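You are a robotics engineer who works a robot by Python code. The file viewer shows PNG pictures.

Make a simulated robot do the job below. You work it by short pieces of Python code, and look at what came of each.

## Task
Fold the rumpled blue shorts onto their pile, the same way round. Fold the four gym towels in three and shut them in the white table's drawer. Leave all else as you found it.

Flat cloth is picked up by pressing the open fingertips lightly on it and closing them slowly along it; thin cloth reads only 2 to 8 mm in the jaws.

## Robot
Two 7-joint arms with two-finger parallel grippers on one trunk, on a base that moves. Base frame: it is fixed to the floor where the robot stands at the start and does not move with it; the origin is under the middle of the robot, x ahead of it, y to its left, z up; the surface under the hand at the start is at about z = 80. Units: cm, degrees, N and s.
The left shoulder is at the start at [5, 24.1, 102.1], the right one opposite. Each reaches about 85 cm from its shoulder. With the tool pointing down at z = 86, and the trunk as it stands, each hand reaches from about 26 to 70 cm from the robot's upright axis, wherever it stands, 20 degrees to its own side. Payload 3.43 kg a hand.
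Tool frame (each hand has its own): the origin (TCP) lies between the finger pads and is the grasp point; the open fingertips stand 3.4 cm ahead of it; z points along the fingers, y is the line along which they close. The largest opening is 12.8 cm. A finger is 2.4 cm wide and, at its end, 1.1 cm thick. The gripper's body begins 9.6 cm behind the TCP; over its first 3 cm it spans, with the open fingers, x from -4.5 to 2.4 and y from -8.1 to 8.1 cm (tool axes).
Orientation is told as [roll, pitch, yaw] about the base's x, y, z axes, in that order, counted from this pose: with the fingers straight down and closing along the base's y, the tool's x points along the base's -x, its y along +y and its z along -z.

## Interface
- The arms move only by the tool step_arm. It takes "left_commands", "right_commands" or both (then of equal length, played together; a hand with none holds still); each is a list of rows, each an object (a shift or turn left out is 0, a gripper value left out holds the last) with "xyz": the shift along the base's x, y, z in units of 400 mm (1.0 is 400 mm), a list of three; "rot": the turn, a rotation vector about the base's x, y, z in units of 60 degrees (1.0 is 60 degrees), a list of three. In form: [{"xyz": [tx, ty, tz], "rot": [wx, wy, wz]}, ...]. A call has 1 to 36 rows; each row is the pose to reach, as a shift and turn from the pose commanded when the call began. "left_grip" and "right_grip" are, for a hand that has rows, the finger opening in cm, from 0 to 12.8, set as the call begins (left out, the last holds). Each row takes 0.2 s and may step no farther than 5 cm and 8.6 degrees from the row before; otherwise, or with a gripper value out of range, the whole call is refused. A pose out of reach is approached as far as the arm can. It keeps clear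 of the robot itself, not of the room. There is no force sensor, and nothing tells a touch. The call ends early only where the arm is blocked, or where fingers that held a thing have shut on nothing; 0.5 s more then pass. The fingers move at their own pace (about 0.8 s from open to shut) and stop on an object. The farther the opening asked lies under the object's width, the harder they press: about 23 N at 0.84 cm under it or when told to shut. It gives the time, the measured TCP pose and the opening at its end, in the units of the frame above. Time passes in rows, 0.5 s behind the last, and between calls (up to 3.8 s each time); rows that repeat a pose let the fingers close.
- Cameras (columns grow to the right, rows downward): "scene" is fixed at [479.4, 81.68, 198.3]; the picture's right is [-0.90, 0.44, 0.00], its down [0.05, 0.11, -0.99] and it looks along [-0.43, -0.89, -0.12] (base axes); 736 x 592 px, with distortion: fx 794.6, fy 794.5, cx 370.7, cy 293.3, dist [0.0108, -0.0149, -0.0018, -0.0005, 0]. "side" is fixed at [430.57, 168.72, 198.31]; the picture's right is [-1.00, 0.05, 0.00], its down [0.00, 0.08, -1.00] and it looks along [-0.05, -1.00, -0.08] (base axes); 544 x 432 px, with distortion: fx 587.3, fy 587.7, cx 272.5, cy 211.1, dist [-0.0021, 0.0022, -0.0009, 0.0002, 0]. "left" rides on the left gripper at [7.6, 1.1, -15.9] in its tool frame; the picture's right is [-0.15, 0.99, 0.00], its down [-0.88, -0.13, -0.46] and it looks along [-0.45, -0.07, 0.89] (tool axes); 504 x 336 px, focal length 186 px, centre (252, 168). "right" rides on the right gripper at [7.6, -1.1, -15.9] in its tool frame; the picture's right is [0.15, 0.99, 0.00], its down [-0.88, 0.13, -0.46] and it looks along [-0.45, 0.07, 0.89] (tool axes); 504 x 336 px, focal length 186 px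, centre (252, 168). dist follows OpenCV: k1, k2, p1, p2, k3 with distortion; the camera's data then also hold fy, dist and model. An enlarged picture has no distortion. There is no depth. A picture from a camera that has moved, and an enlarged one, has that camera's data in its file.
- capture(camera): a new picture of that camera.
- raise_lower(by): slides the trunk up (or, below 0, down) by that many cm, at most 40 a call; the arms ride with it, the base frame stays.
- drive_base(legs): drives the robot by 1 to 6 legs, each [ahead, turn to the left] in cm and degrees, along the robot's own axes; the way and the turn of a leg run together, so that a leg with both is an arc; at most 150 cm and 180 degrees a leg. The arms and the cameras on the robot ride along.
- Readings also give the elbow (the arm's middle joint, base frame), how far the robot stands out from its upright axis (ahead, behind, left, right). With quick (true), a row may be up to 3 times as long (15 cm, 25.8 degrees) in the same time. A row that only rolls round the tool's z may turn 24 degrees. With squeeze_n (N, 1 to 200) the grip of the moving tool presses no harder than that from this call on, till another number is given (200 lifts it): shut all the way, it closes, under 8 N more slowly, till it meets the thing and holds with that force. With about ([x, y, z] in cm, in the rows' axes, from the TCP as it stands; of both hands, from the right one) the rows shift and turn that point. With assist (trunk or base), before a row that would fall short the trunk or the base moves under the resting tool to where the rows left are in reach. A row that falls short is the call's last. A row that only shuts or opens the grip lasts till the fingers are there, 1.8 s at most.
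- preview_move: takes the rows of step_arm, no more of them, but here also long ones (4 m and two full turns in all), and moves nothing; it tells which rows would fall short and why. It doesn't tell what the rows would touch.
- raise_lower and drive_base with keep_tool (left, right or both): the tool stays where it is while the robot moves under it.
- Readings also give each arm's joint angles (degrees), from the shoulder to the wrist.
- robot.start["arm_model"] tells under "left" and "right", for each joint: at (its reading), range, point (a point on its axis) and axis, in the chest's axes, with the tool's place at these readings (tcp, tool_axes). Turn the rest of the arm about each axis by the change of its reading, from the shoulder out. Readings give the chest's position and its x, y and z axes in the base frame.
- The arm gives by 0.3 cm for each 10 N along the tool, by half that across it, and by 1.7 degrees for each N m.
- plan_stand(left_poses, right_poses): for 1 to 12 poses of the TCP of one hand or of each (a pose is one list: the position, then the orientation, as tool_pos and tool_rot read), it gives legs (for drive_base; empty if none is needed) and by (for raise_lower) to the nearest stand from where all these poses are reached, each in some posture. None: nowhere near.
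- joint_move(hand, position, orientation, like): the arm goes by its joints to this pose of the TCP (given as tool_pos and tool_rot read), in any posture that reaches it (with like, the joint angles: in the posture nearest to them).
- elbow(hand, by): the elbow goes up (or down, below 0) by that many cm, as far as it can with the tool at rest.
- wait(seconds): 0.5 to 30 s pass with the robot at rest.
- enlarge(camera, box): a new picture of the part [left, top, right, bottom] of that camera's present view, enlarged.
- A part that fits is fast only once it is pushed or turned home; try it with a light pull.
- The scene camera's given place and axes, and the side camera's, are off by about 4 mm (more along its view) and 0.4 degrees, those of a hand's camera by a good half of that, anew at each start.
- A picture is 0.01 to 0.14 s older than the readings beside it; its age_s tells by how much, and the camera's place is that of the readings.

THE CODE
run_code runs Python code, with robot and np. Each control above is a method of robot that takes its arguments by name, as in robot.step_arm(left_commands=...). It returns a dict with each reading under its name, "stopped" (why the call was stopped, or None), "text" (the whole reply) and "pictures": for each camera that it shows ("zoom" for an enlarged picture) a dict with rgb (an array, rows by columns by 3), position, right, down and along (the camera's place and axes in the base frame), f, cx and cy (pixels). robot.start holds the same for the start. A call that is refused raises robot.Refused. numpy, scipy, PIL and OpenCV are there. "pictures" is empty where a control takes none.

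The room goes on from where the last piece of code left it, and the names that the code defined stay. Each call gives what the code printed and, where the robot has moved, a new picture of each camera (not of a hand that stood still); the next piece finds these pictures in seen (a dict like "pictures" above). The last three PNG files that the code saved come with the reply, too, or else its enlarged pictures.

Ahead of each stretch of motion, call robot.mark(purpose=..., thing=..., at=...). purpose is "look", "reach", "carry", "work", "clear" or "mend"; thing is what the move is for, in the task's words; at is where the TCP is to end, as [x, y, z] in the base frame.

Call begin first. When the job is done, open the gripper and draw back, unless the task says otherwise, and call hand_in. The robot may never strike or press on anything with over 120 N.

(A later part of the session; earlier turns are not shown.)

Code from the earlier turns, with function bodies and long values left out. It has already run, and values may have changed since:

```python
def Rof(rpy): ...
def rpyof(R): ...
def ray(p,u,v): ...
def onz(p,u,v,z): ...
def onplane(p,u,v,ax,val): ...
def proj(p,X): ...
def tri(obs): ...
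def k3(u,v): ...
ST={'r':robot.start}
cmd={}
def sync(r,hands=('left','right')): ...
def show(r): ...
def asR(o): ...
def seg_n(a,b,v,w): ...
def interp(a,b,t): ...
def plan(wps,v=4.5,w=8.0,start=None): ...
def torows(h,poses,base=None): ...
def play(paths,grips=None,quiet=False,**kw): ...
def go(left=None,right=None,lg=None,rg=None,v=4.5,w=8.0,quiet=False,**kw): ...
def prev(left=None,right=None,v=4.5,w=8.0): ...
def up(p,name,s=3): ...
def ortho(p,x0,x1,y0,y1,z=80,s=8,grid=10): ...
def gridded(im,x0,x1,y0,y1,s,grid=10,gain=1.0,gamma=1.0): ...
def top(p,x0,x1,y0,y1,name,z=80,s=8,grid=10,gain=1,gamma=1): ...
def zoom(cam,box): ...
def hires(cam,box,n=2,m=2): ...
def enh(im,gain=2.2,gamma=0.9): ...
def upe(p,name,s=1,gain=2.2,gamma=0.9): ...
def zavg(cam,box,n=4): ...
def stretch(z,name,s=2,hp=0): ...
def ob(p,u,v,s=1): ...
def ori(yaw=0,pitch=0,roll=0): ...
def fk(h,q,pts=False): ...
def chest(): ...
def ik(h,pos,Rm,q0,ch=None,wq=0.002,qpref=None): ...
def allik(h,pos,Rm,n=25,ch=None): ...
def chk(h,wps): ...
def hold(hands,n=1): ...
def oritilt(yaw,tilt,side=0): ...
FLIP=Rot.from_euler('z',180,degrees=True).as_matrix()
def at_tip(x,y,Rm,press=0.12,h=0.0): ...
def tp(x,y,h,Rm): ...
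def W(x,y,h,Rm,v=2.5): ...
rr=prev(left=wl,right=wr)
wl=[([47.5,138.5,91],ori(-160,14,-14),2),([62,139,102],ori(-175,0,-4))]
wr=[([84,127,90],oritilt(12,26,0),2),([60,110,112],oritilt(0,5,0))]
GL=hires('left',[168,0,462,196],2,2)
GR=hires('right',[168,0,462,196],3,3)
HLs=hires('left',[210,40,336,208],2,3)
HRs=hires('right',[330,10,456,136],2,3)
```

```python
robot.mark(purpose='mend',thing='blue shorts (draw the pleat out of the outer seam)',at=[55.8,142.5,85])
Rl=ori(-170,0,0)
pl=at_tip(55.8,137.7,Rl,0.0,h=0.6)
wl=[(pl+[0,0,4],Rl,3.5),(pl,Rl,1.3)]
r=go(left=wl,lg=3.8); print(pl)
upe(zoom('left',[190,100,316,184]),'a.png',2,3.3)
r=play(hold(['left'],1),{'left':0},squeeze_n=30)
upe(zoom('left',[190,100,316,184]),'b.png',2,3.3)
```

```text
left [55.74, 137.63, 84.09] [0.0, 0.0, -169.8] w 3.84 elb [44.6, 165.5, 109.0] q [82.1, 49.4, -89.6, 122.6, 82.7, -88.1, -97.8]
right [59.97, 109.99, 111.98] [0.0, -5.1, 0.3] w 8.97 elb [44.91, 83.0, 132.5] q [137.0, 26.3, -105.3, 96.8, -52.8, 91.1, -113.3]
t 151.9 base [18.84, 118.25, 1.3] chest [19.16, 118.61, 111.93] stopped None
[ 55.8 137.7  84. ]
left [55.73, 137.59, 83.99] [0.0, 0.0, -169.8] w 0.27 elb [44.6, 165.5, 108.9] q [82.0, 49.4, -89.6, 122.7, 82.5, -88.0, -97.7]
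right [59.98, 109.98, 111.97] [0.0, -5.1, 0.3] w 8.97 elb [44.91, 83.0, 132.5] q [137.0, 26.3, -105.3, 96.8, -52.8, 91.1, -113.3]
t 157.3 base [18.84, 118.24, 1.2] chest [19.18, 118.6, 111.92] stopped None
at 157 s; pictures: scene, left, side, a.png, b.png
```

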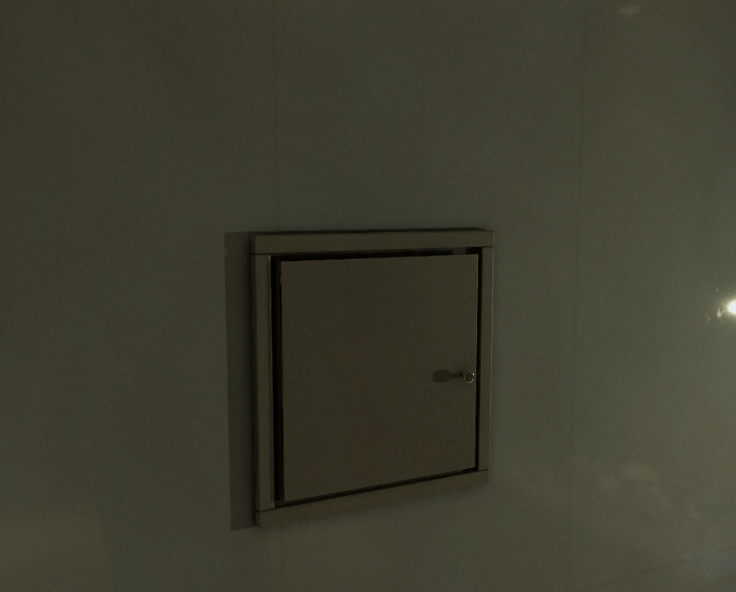

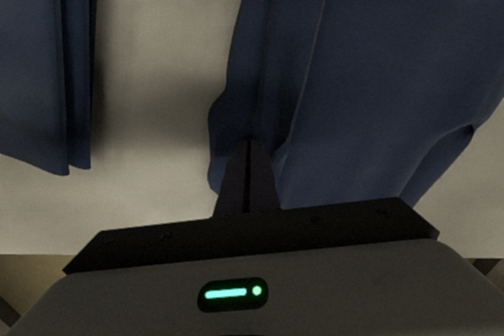

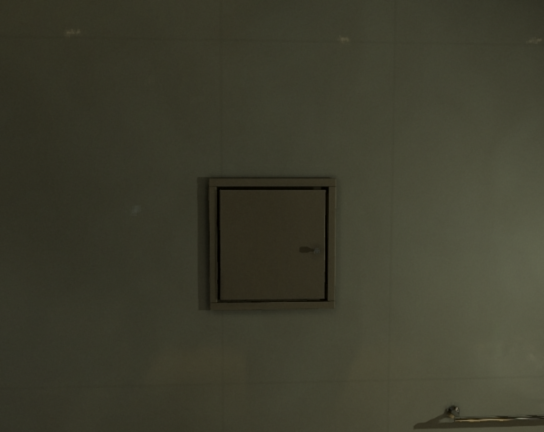

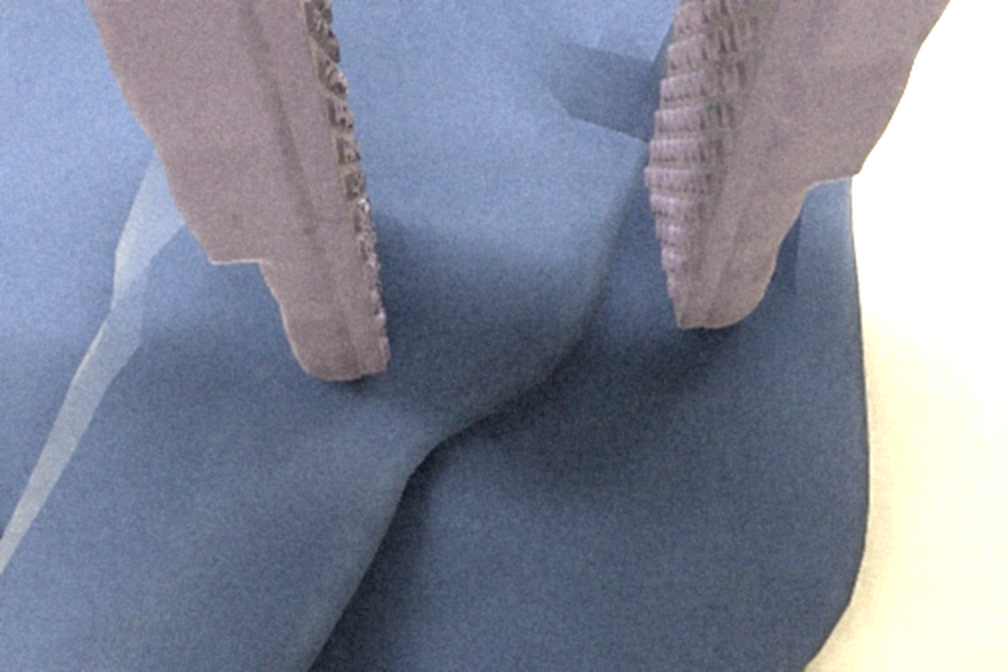

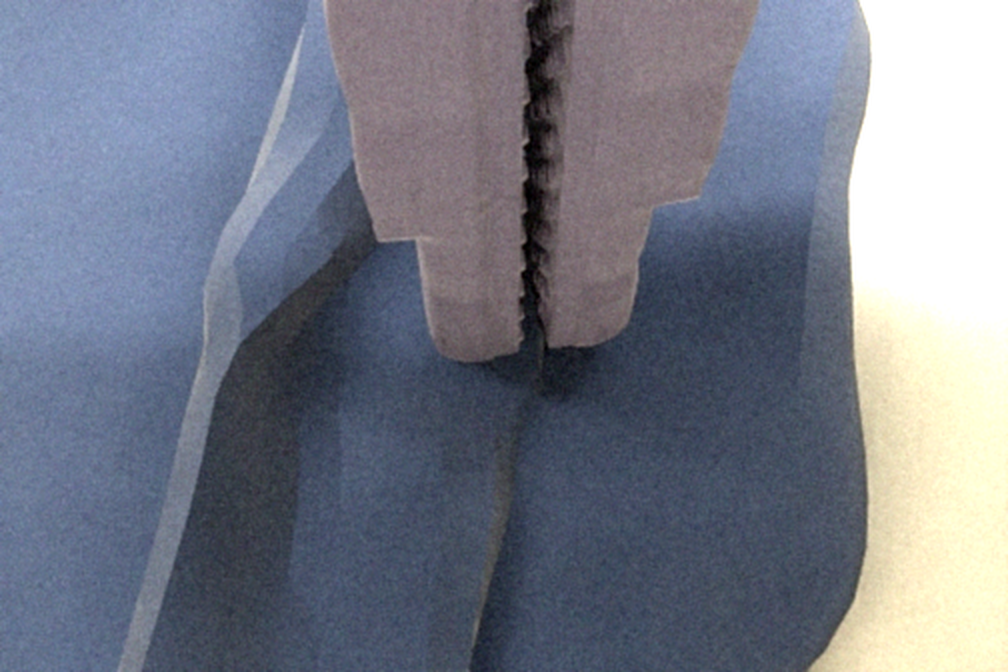

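```python
wl=[(pl+[0,1.0,2.0],Rl,1),(pl+[0,5.3,2.0],Rl,1)]
r=go(left=wl,squeeze_n=200)
GR=hires('right',[210,0,462,196],2,2)
top(GR,36,98,100,155,'b.png',z=80.8,s=18,grid=5,gain=2.8)
upe(robot.capture(camera='left')['pictures']['left'],'a.png',2.5,3)
```

```text
left [55.76, 142.92, 85.99] [0.1, 0.0, -169.8] w 0.27 elb [40.5, 168.9, 110.0] q [83.3, 59.4, -87.1, 124.0, 85.6, -89.4, -106.5]
right [59.98, 109.98, 111.97] [0.0, -5.1, 0.3] w 8.97 elb [44.91, 83.0, 132.5] q [137.0, 26.3, -105.3, 96.8, -52.8, 91.1, -113.4]
t 159.3 base [18.84, 118.24, 1.2] chest [19.18, 118.61, 111.92] stopped None
at 160 s; pictures: scene, left, side, b.png, a.png
```

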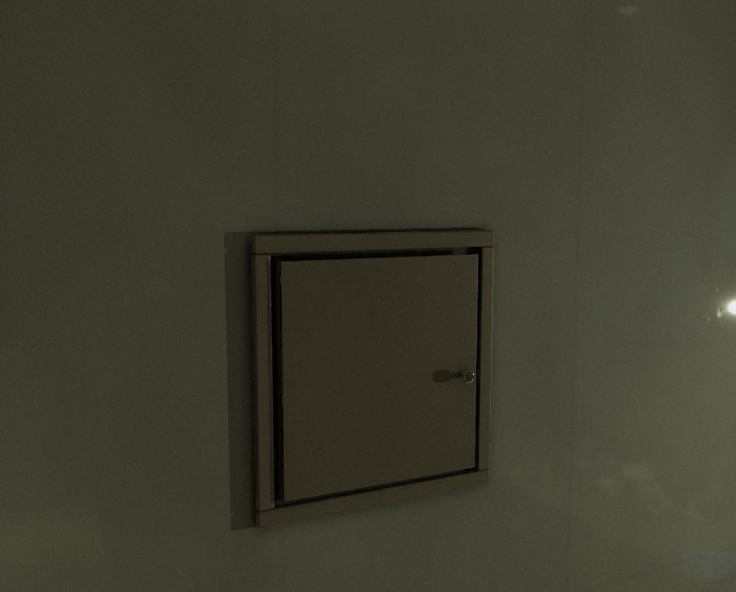

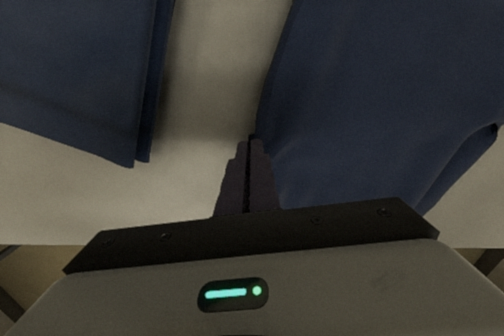

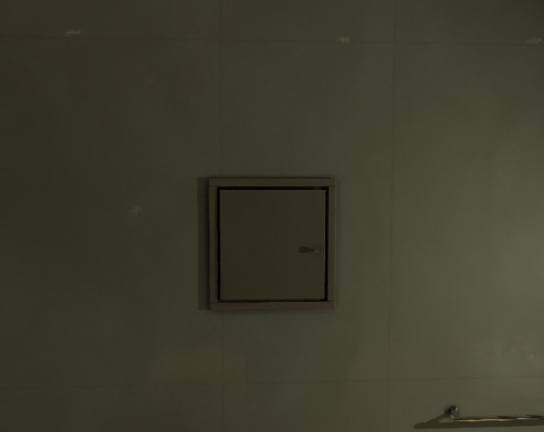

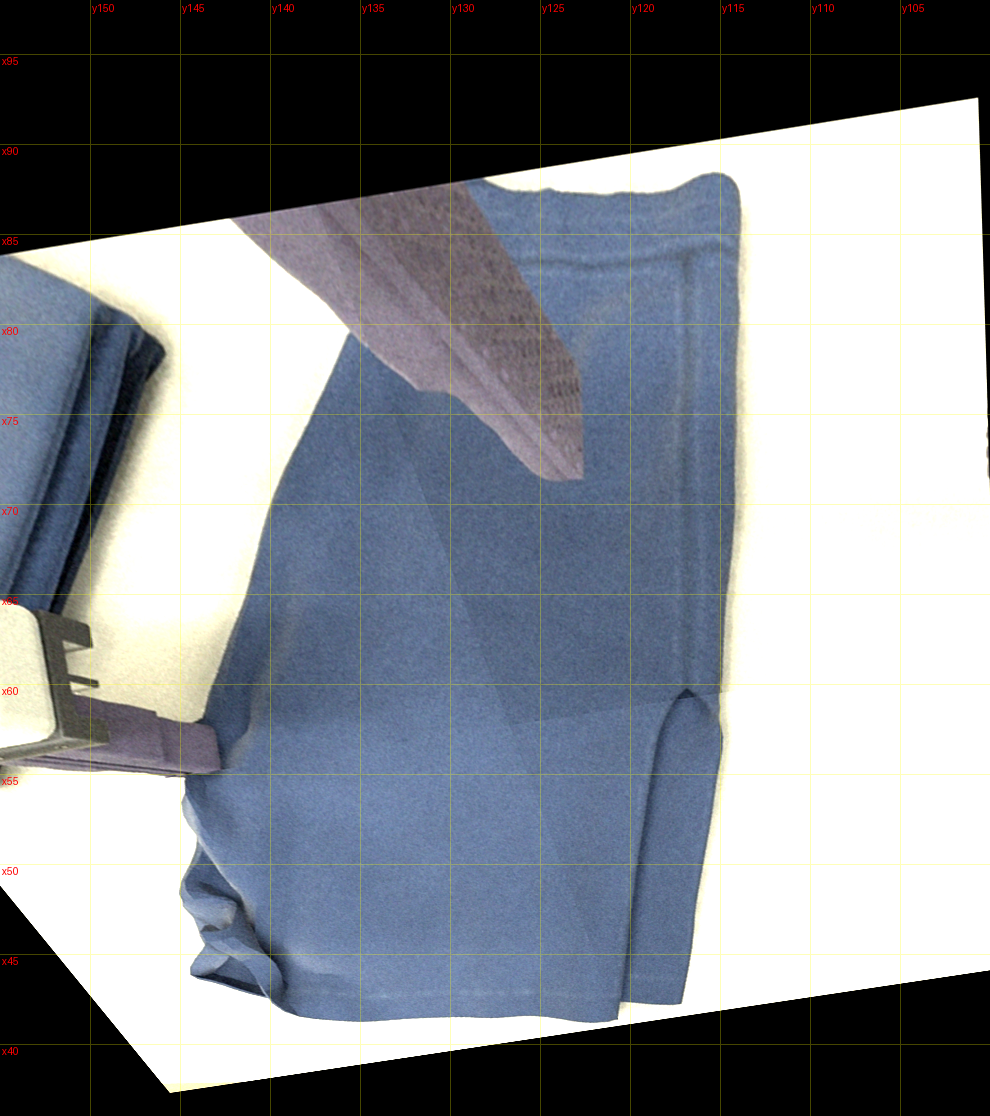

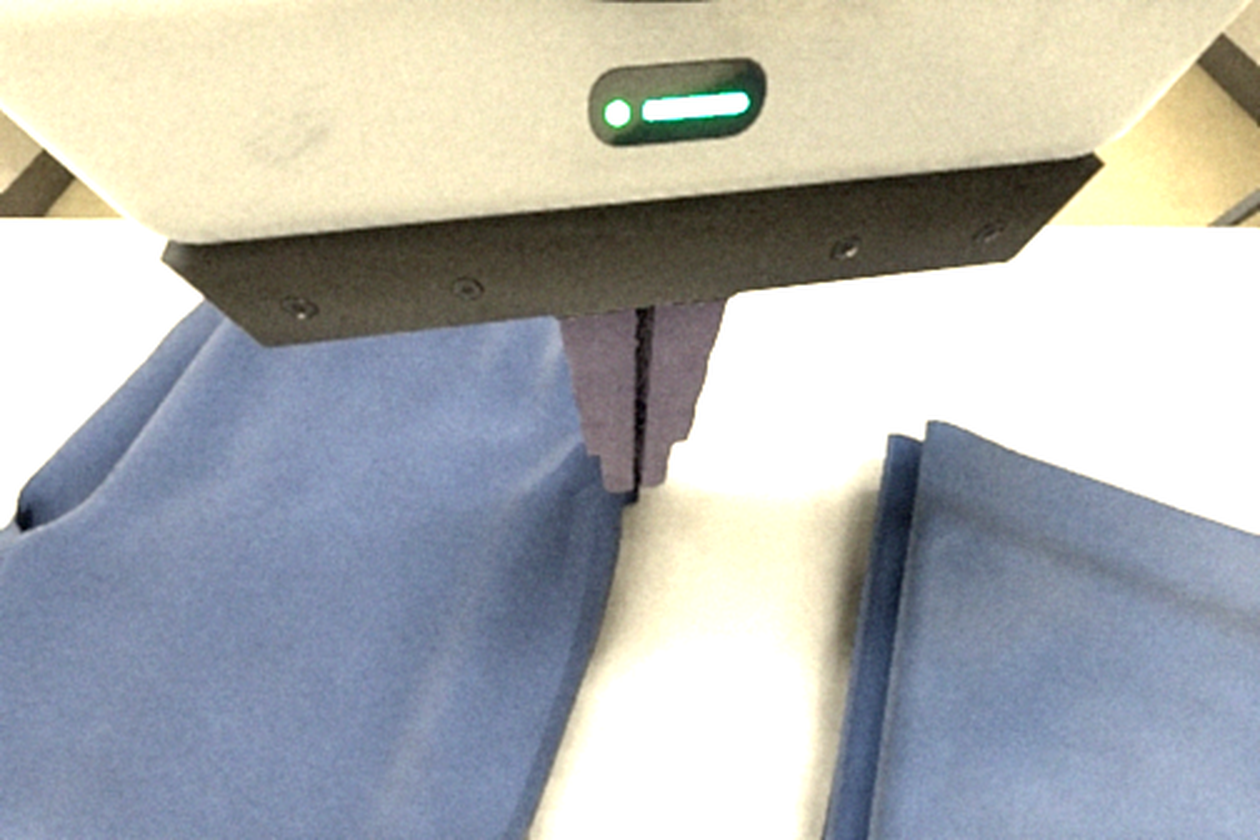

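```python
r=go(left=[(pl+[0,4.3,0.6],Rl,1)],quiet=True)
robot.mark(purpose='reach',thing='blue shorts (waistband)',at=[85,131,84])
r=play(hold(['left'],1),{'left':3.5},quiet=True)
wl=[(pl+[0,4.5,7],Rl,2.5),([79,137,98],oritilt(-45,18))]
wr=[([62,110,111],oritilt(-10,5)),([81,111,98],oritilt(45,16)@FLIP)]
chk('left',wl);chk('right',wr)
rr=prev(left=wl,right=wr)
if 'every row' in rr['text']:
    r=go(left=wl,right=wr,lg=6,rg=6)
    GL=hires('left',[126,0,420,196],3,3); GR=hires('right',[126,0,420,196],3,3)
    top(GL,62,96,105,145,'a.png',z=80.8,s=26,grid=2,gain=2.8);top(GR,62,96,105,145,'b.png',z=80.8,s=26,grid=2,gain=2.8)
```

```text
left [ 55.8 142.2  91. ] [  90.   58.  -85.  124.   93.  -94. -105.] 0.0 [ 41. 168. 112.]
left [ 79 137  98] [ 94.  34. -81.  75.  92. -84.  -5.] 0.0 [ 50. 159. 114.]
right [ 62 110 111] [ 136.   24. -108.   93.  -53.   90. -106.] 0.0 [ 46.  84. 133.]
right [ 81 111  98] [ 121.   12. -133.   64.  -43.   60.  -10.] 0.0 [ 52.  90. 127.]
every row is in reach
left [78.97, 136.88, 97.95] [-0.2, -17.9, -44.8] w 5.97 elb [49.9, 159.2, 114.4] q [94.7, 34.3, -81.9, 74.6, 92.7, -83.6, -5.3]
right [80.98, 110.99, 98.0] [0.0, 16.2, -135.0] w 5.97 elb [52.3, 88.8, 125.0] q [117.6, 14.9, -125.3, 64.7, -51.9, 63.3, -6.4]
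t 165.4 base [18.84, 118.25, 1.2] chest [19.16, 118.6, 111.98] stopped None
at 165 s; pictures: scene, right, left, side, a.png, b.png
```

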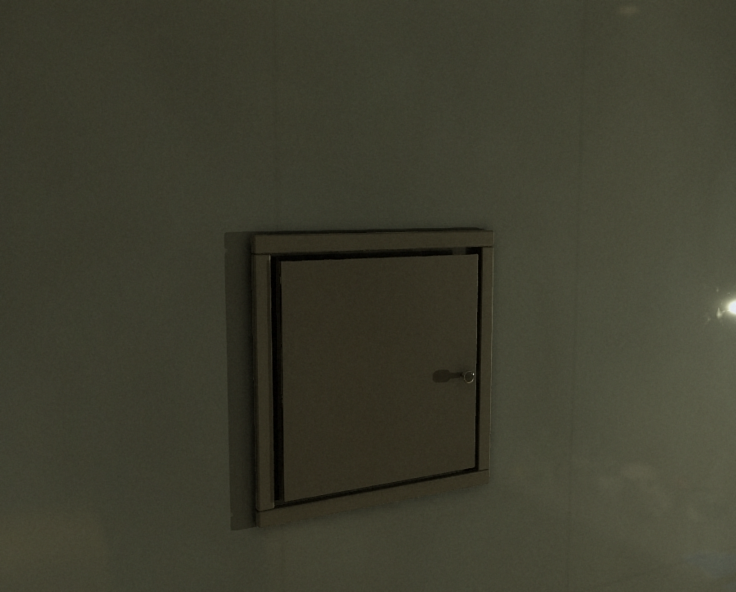

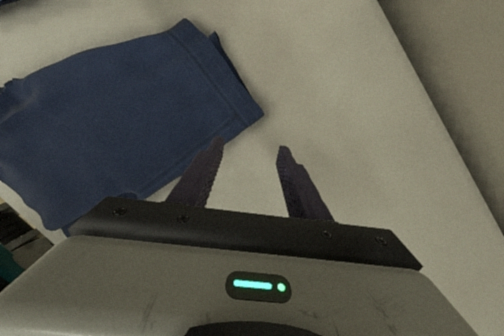

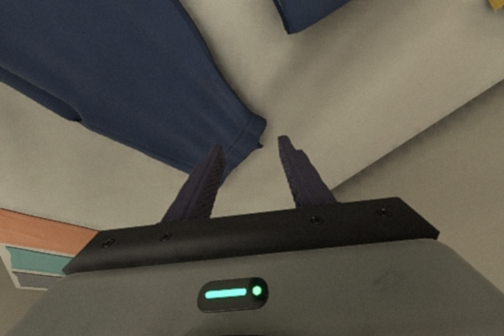

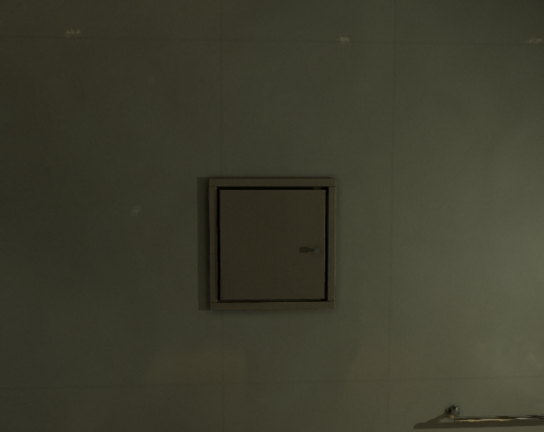

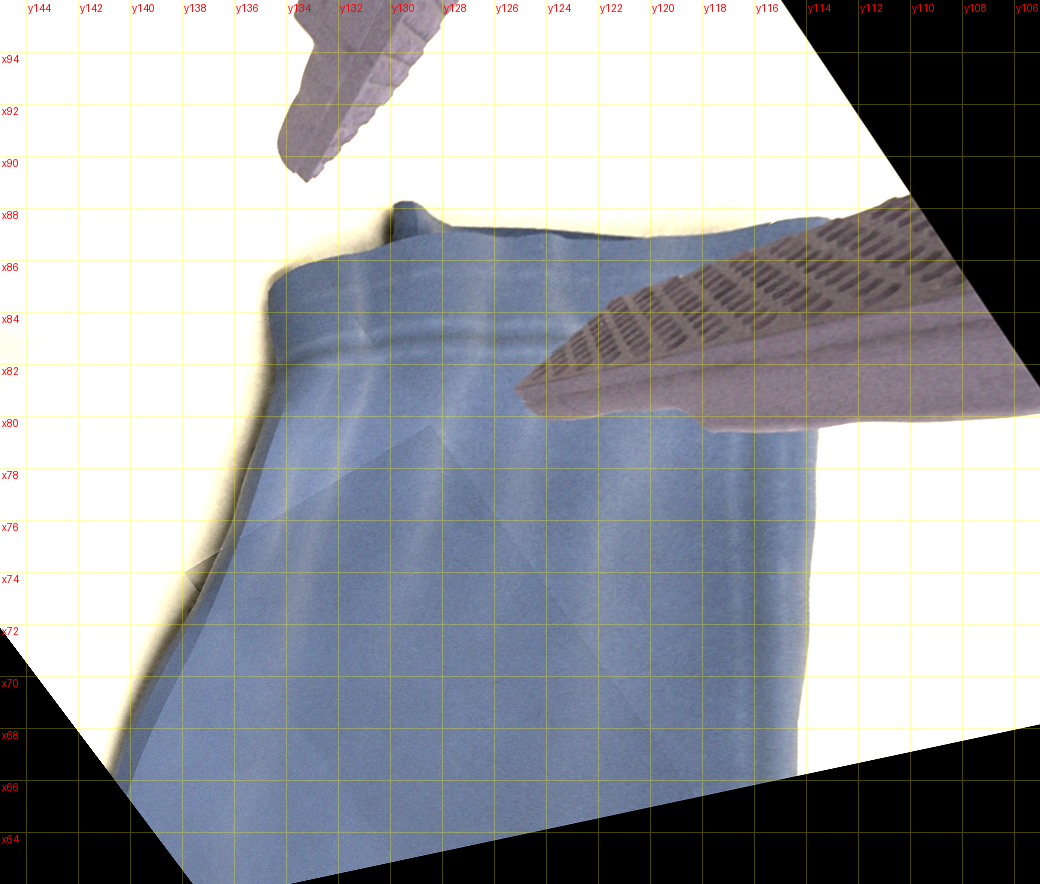

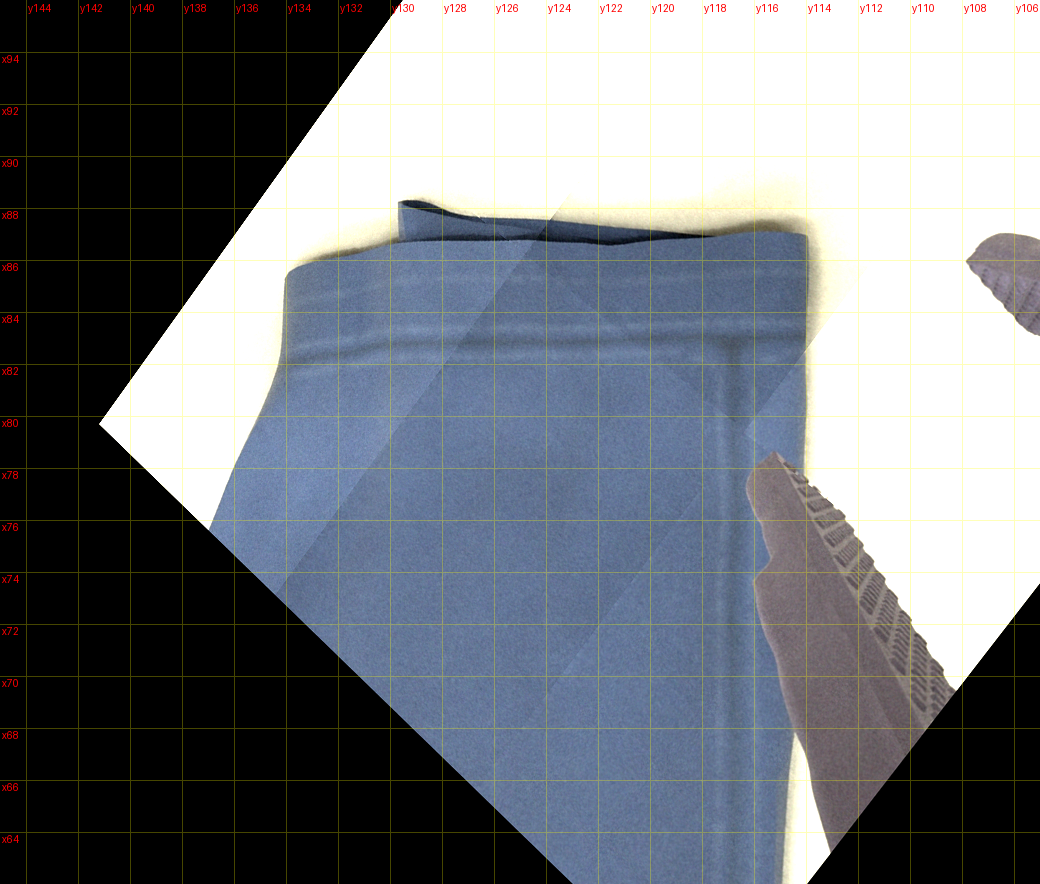

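```python
robot.mark(purpose='work',thing='blue shorts (match the waist corners)',at=[85,130,85])
Rl=oritilt(-45,16)
pl=at_tip(84.4,133.4,Rl,0.0,h=0.12)
wl=[(pl+[0,0,4],Rl,3.5),(pl,Rl,1.3)]
r=go(left=wl,lg=4.6); print(pl)
upe(zoom('left',[190,100,316,184]),'a.png',2,3.0)
r=play(hold(['left'],1),{'left':0},squeeze_n=30)
upe(zoom('left',[190,100,316,184]),'b.png',2,3.0)
if r['left_width']>0.15:
    wl=[W(84.6,132,4,Rl,1.5),W(85.3,127,8.5,Rl,1.8),W(86,126.3,7,Rl,1.5),W(86.2,128,1.6,Rl,1.5)]
    r=go(left=wl,squeeze_n=200)
    GR=hires('right',[42,0,336,196],3,3);top(GR,62,96,105,145,'c.png',z=80.8,s=26,grid=2,gain=2.8)
```

```text
left [83.64, 133.93, 83.8] [0.1, -16.1, -45.1] w 4.56 elb [52.7, 153.0, 108.2] q [82.4, 21.6, -86.0, 55.6, 87.0, -71.3, -13.1]
right [80.93, 110.98, 98.05] [0.1, 16.3, -134.8] w 5.97 elb [52.3, 88.8, 125.1] q [117.6, 14.9, -125.3, 64.9, -51.9, 63.2, -6.5]
t 167.3 base [18.84, 118.25, 1.3] chest [19.12, 118.6, 112.0] stopped None
[ 83.74 134.06  83.65]
left [83.69, 133.92, 83.77] [-0.2, -16.4, -45.1] w 0.34 elb [52.7, 153.1, 108.1] q [82.2, 21.7, -85.7, 55.4, 87.3, -71.1, -13.6]
right [80.94, 110.97, 98.02] [0.1, 16.3, -134.8] w 5.97 elb [52.3, 88.8, 125.1] q [117.6, 15.0, -125.3, 64.9, -51.9, 63.2, -6.5]
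t 168.0 base [18.84, 118.24, 1.2] chest [19.14, 118.6, 111.99] stopped None
left [85.5, 128.64, 84.83] [-0.2, -16.3, -45.1] w 0.34 elb [54.2, 147.2, 108.7] q [83.5, 10.6, -84.8, 43.3, 86.9, -72.3, -14.5]
right [80.98, 110.98, 98.0] [0.1, 16.2, -134.8] w 5.97 elb [52.3, 88.8, 125.1] q [117.6, 15.0, -125.3, 64.9, -51.9, 63.1, -6.5]
t 171.0 base [18.84, 118.25, 1.2] chest [19.18, 118.62, 112.02] stopped None
at 171 s; pictures: scene, left, side, a.png, b.png, c.png
```

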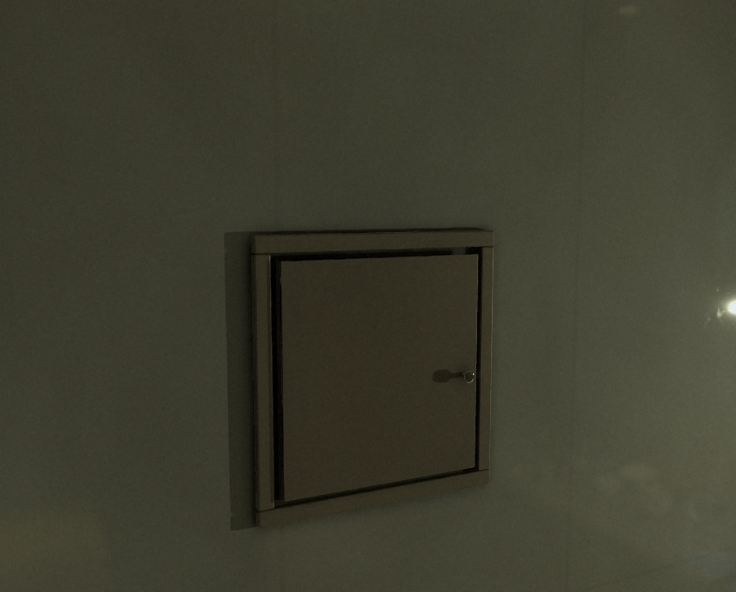

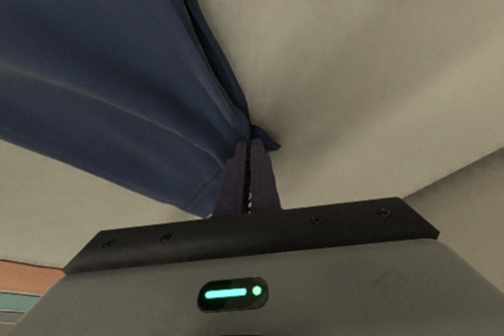

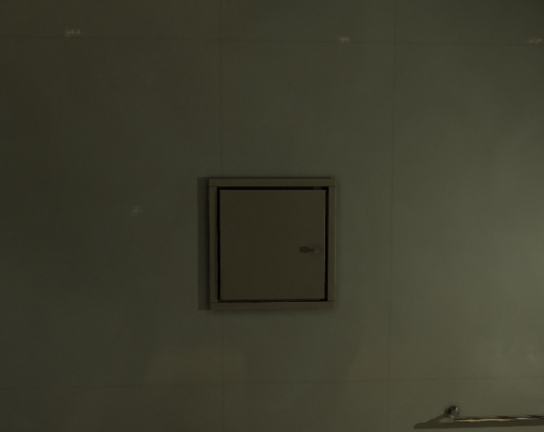

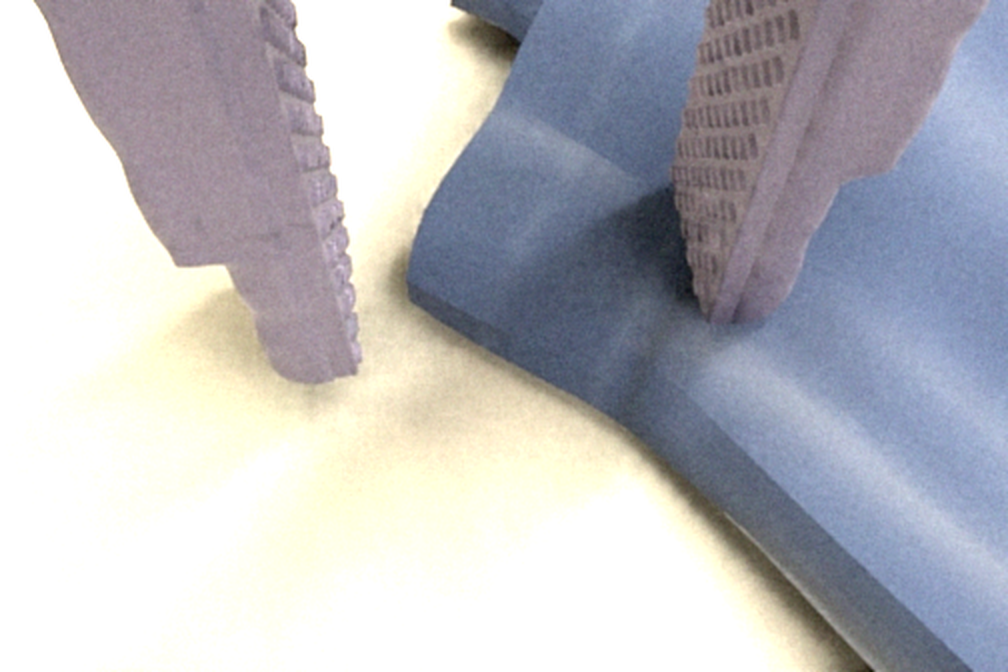

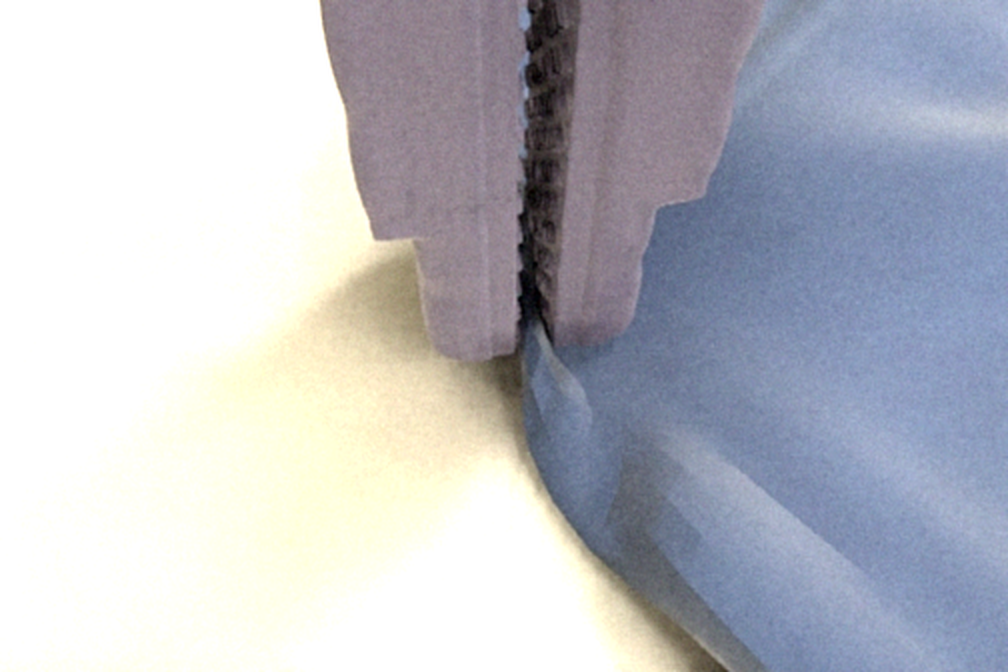

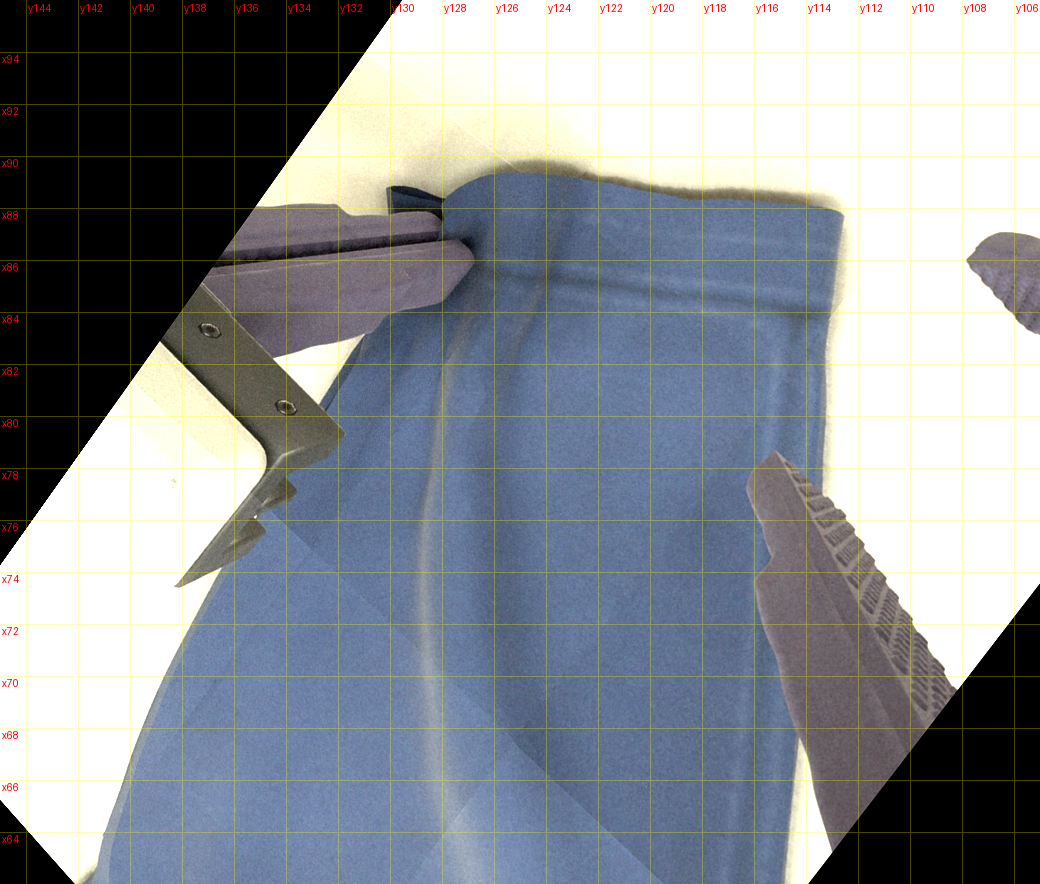

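```python
robot.mark(purpose='reach',thing='blue shorts (both ends of the waistband)',at=[86.4,129.6,83.6])
Rl=oritilt(-45,20,-3); Rr=oritilt(45,18,3)@FLIP
pl=at_tip(87.4,128.9,Rl,0.0,h=0.05); pr=at_tip(86.4,114.1,Rr,0.0,h=0.05)
wl=[(cmd['left'][0]+[0,0,0.3],None),(pl+[0,0,2.5],Rl,2),(pl,Rl,1.0)]
wr=[([83,112,93],None),(pr+[0,0,3.5],Rr,3.5),(pr,Rr,1.2)]
chk('left',wl[1:]);chk('right',wr[1:])
rr=prev(left=wl,right=wr)
if 'every row' in rr['text']:
    r=go(left=wl,right=wr,lg=6.2,rg=5.8); print(pl,pr)
    upe(zoom('left',[170,100,338,212]),'a.png',2,3);upe(zoom('right',[170,100,338,212]),'b.png',2,3)
```

```text
left [ 86.7  129.85  86.07] [ 83.  12. -82.  40.  90. -72. -21.] 0.0 [ 54. 148. 109.]
left [ 86.7  129.85  83.57] [ 81.  11. -82.  38.  90. -69. -22.] 0.0 [ 54. 148. 108.]
right [ 85.78 113.23  87.07] [  99.    6. -124.   43.  -51.   59.  -18.] 0.0 [ 56.  94. 116.]
right [ 85.78 113.23  83.57] [  95.    6. -124.   41.  -51.   56.  -19.] 0.0 [ 56.  94. 114.]
every row is in reach
left [86.64, 129.76, 83.86] [-3.2, -20.3, -45.0] w 6.16 elb [54.1, 147.7, 107.9] q [81.9, 11.5, -83.8, 38.7, 91.8, -68.7, -22.0]
right [85.79, 113.26, 83.94] [-3.1, 18.4, -135.3] w 5.7 elb [55.7, 93.6, 113.8] q [95.2, 6.1, -122.6, 41.6, -52.8, 56.7, -18.0]
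t 173.0 base [18.84, 118.25, 1.2] chest [19.08, 118.6, 112.06] stopped None
[ 86.7  129.85  83.57] [ 85.78 113.23  83.57]
at 173 s; pictures: scene, right, left, side, a.png, b.png
```

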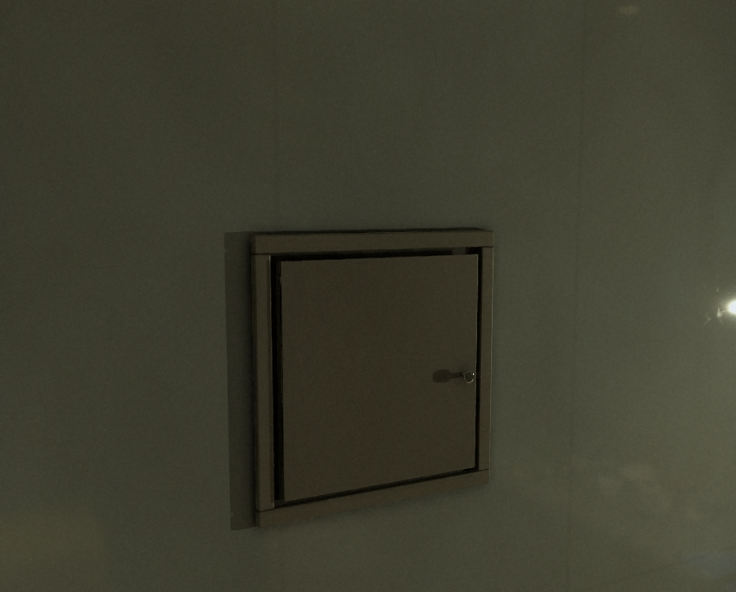

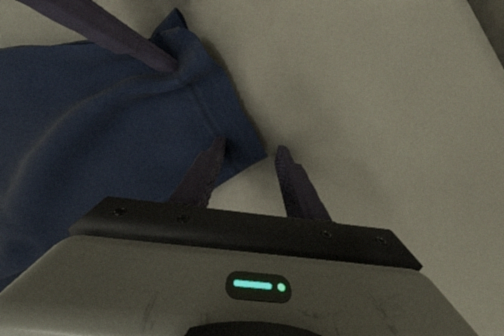

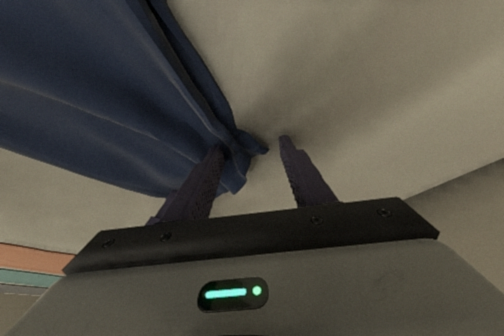

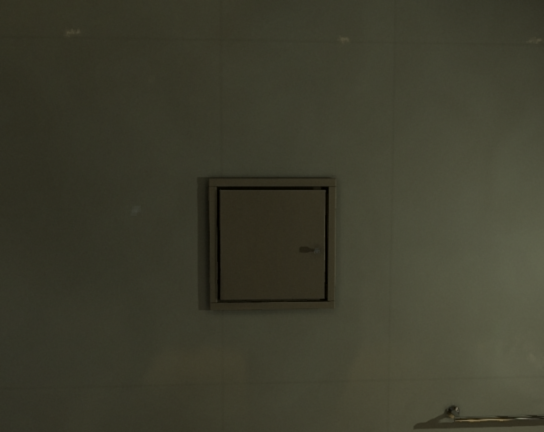

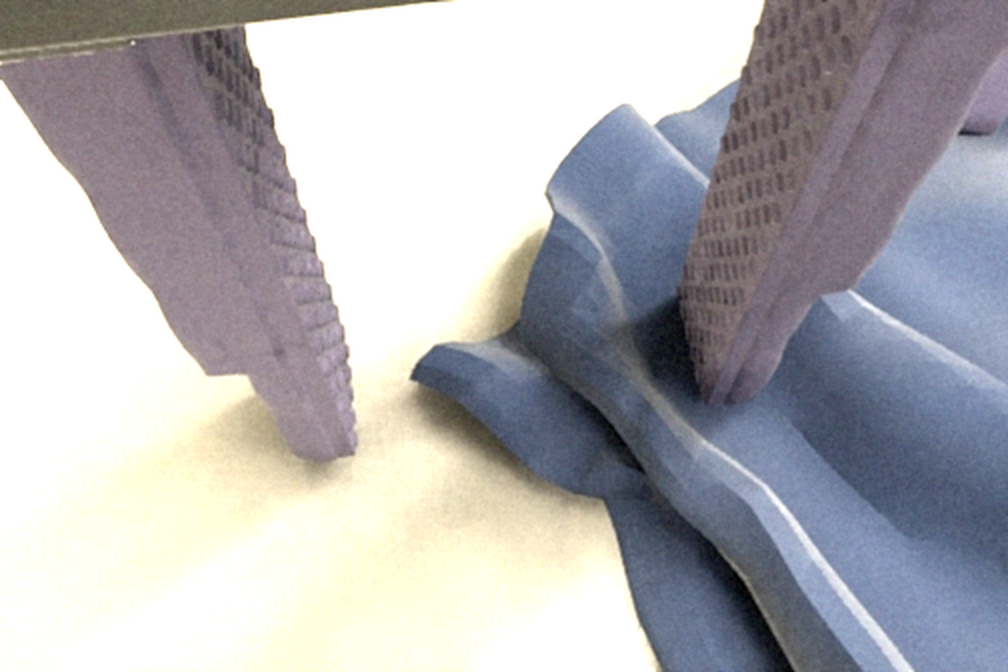

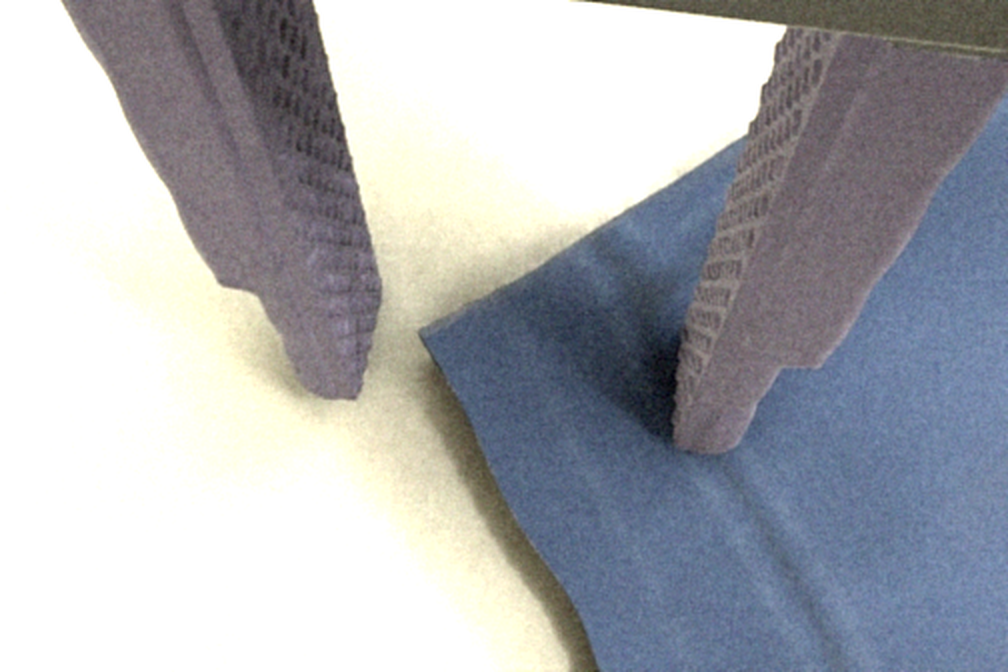

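```python
show(ST['r'])
print(cmd)
pl=robot.capture(camera='left')['pictures']['left']; pr=robot.capture(camera='right')['pictures']['right']
upe(pl,'l.png',2,1.0); upe(pr,'r.png',2,1.0)
```

```text
left [86.64, 129.76, 83.86] [-3.2, -20.3, -45.0] w 6.16 elb [54.1, 147.7, 107.9] q [81.9, 11.5, -83.8, 38.7, 91.8, -68.7, -22.0]
right [85.79, 113.26, 83.94] [-3.1, 18.4, -135.3] w 5.7 elb [55.7, 93.6, 113.8] q [95.2, 6.1, -122.6, 41.6, -52.8, 56.7, -18.0]
t 173.0 base [18.84, 118.25, 1.2] chest [19.08, 118.6, 112.06] stopped None
{'left': (array([ 86.7 , 129.85,  83.57]), array([[-0.66,  0.72,  0.2 ],
       [ 0.66,  0.69, -0.28],
       [-0.34, -0.05, -0.94]])), 'right': (array([ 85.78, 113.23,  83.57]), array([[ 0.67,  0.72,  0.18],
       [ 0.67, -0.69,  0.26],
       [ 0.31, -0.05, -0.95]]))}
at 173 s; pictures: l.png, r.png
```

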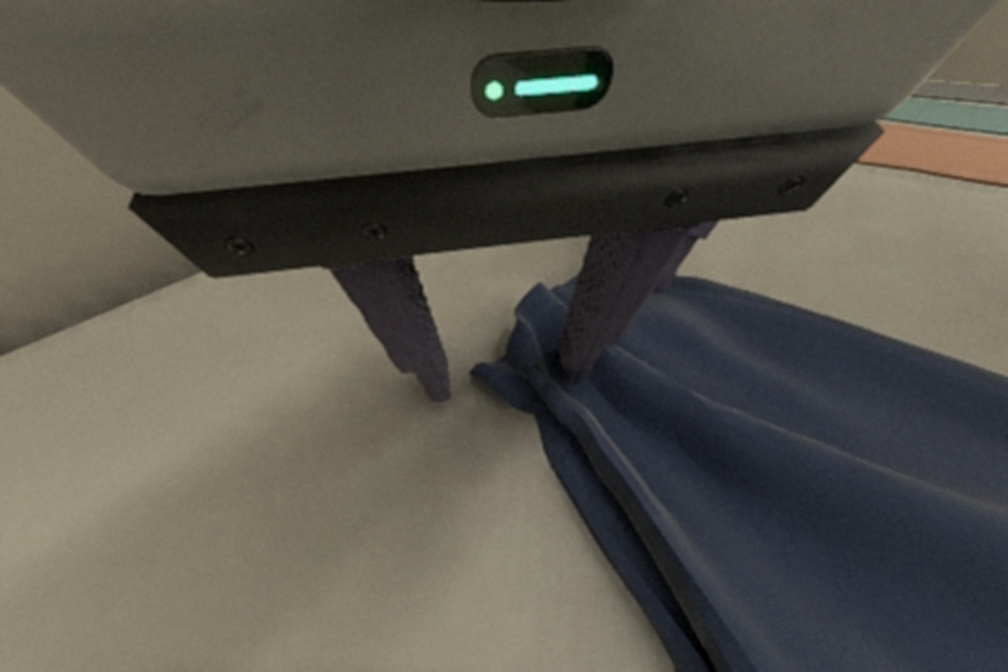

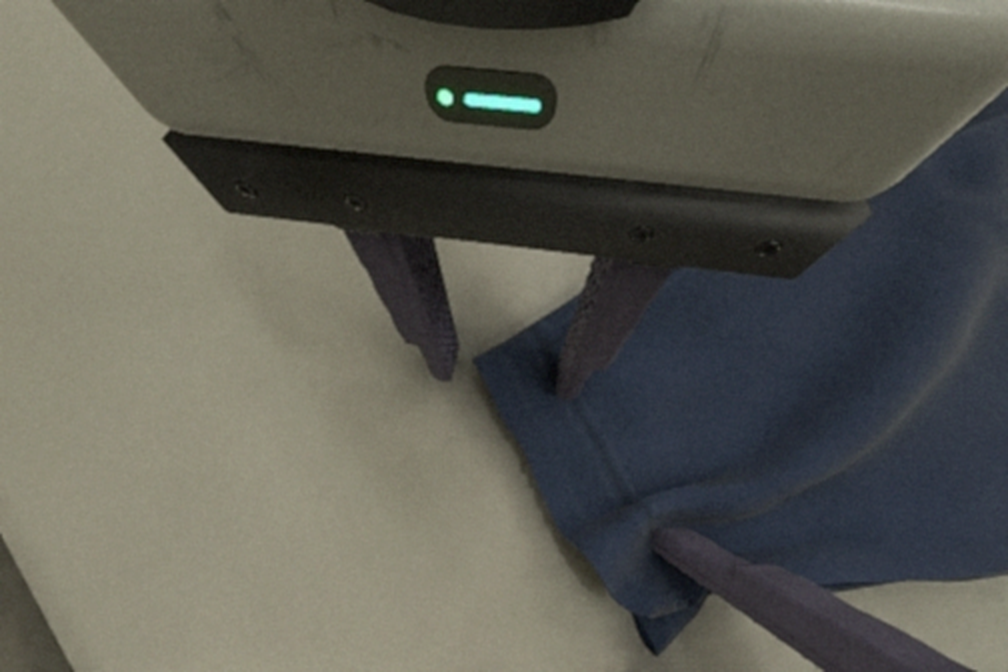

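```python
robot.mark(purpose='reach',thing='blue shorts',at=[86.7,129.85,83.6])
r=play(hold(['left','right'],1),{'left':0,'right':0},squeeze_n=30)
pl=robot.capture(camera='left')['pictures']['left']; pr=robot.capture(camera='right')['pictures']['right']
upe(pl,'l.png',2,1.3); upe(pr,'r.png',2,1.3)
```

```text
left [86.6, 129.59, 84.0] [-3.3, -20.5, -45.1] w 0.57 elb [54.1, 147.7, 107.9] q [81.9, 11.5, -83.5, 38.9, 91.7, -68.8, -22.0]
right [85.72, 113.33, 83.96] [-3.1, 18.2, -134.7] w 0.46 elb [55.7, 93.8, 113.7] q [95.1, 5.9, -122.4, 41.1, -52.8, 57.2, -18.6]
t 178.1 base [18.84, 118.24, 1.2] chest [19.05, 118.6, 112.05] stopped None
at 178 s; pictures: scene, right, left, side, l.png, r.png
```

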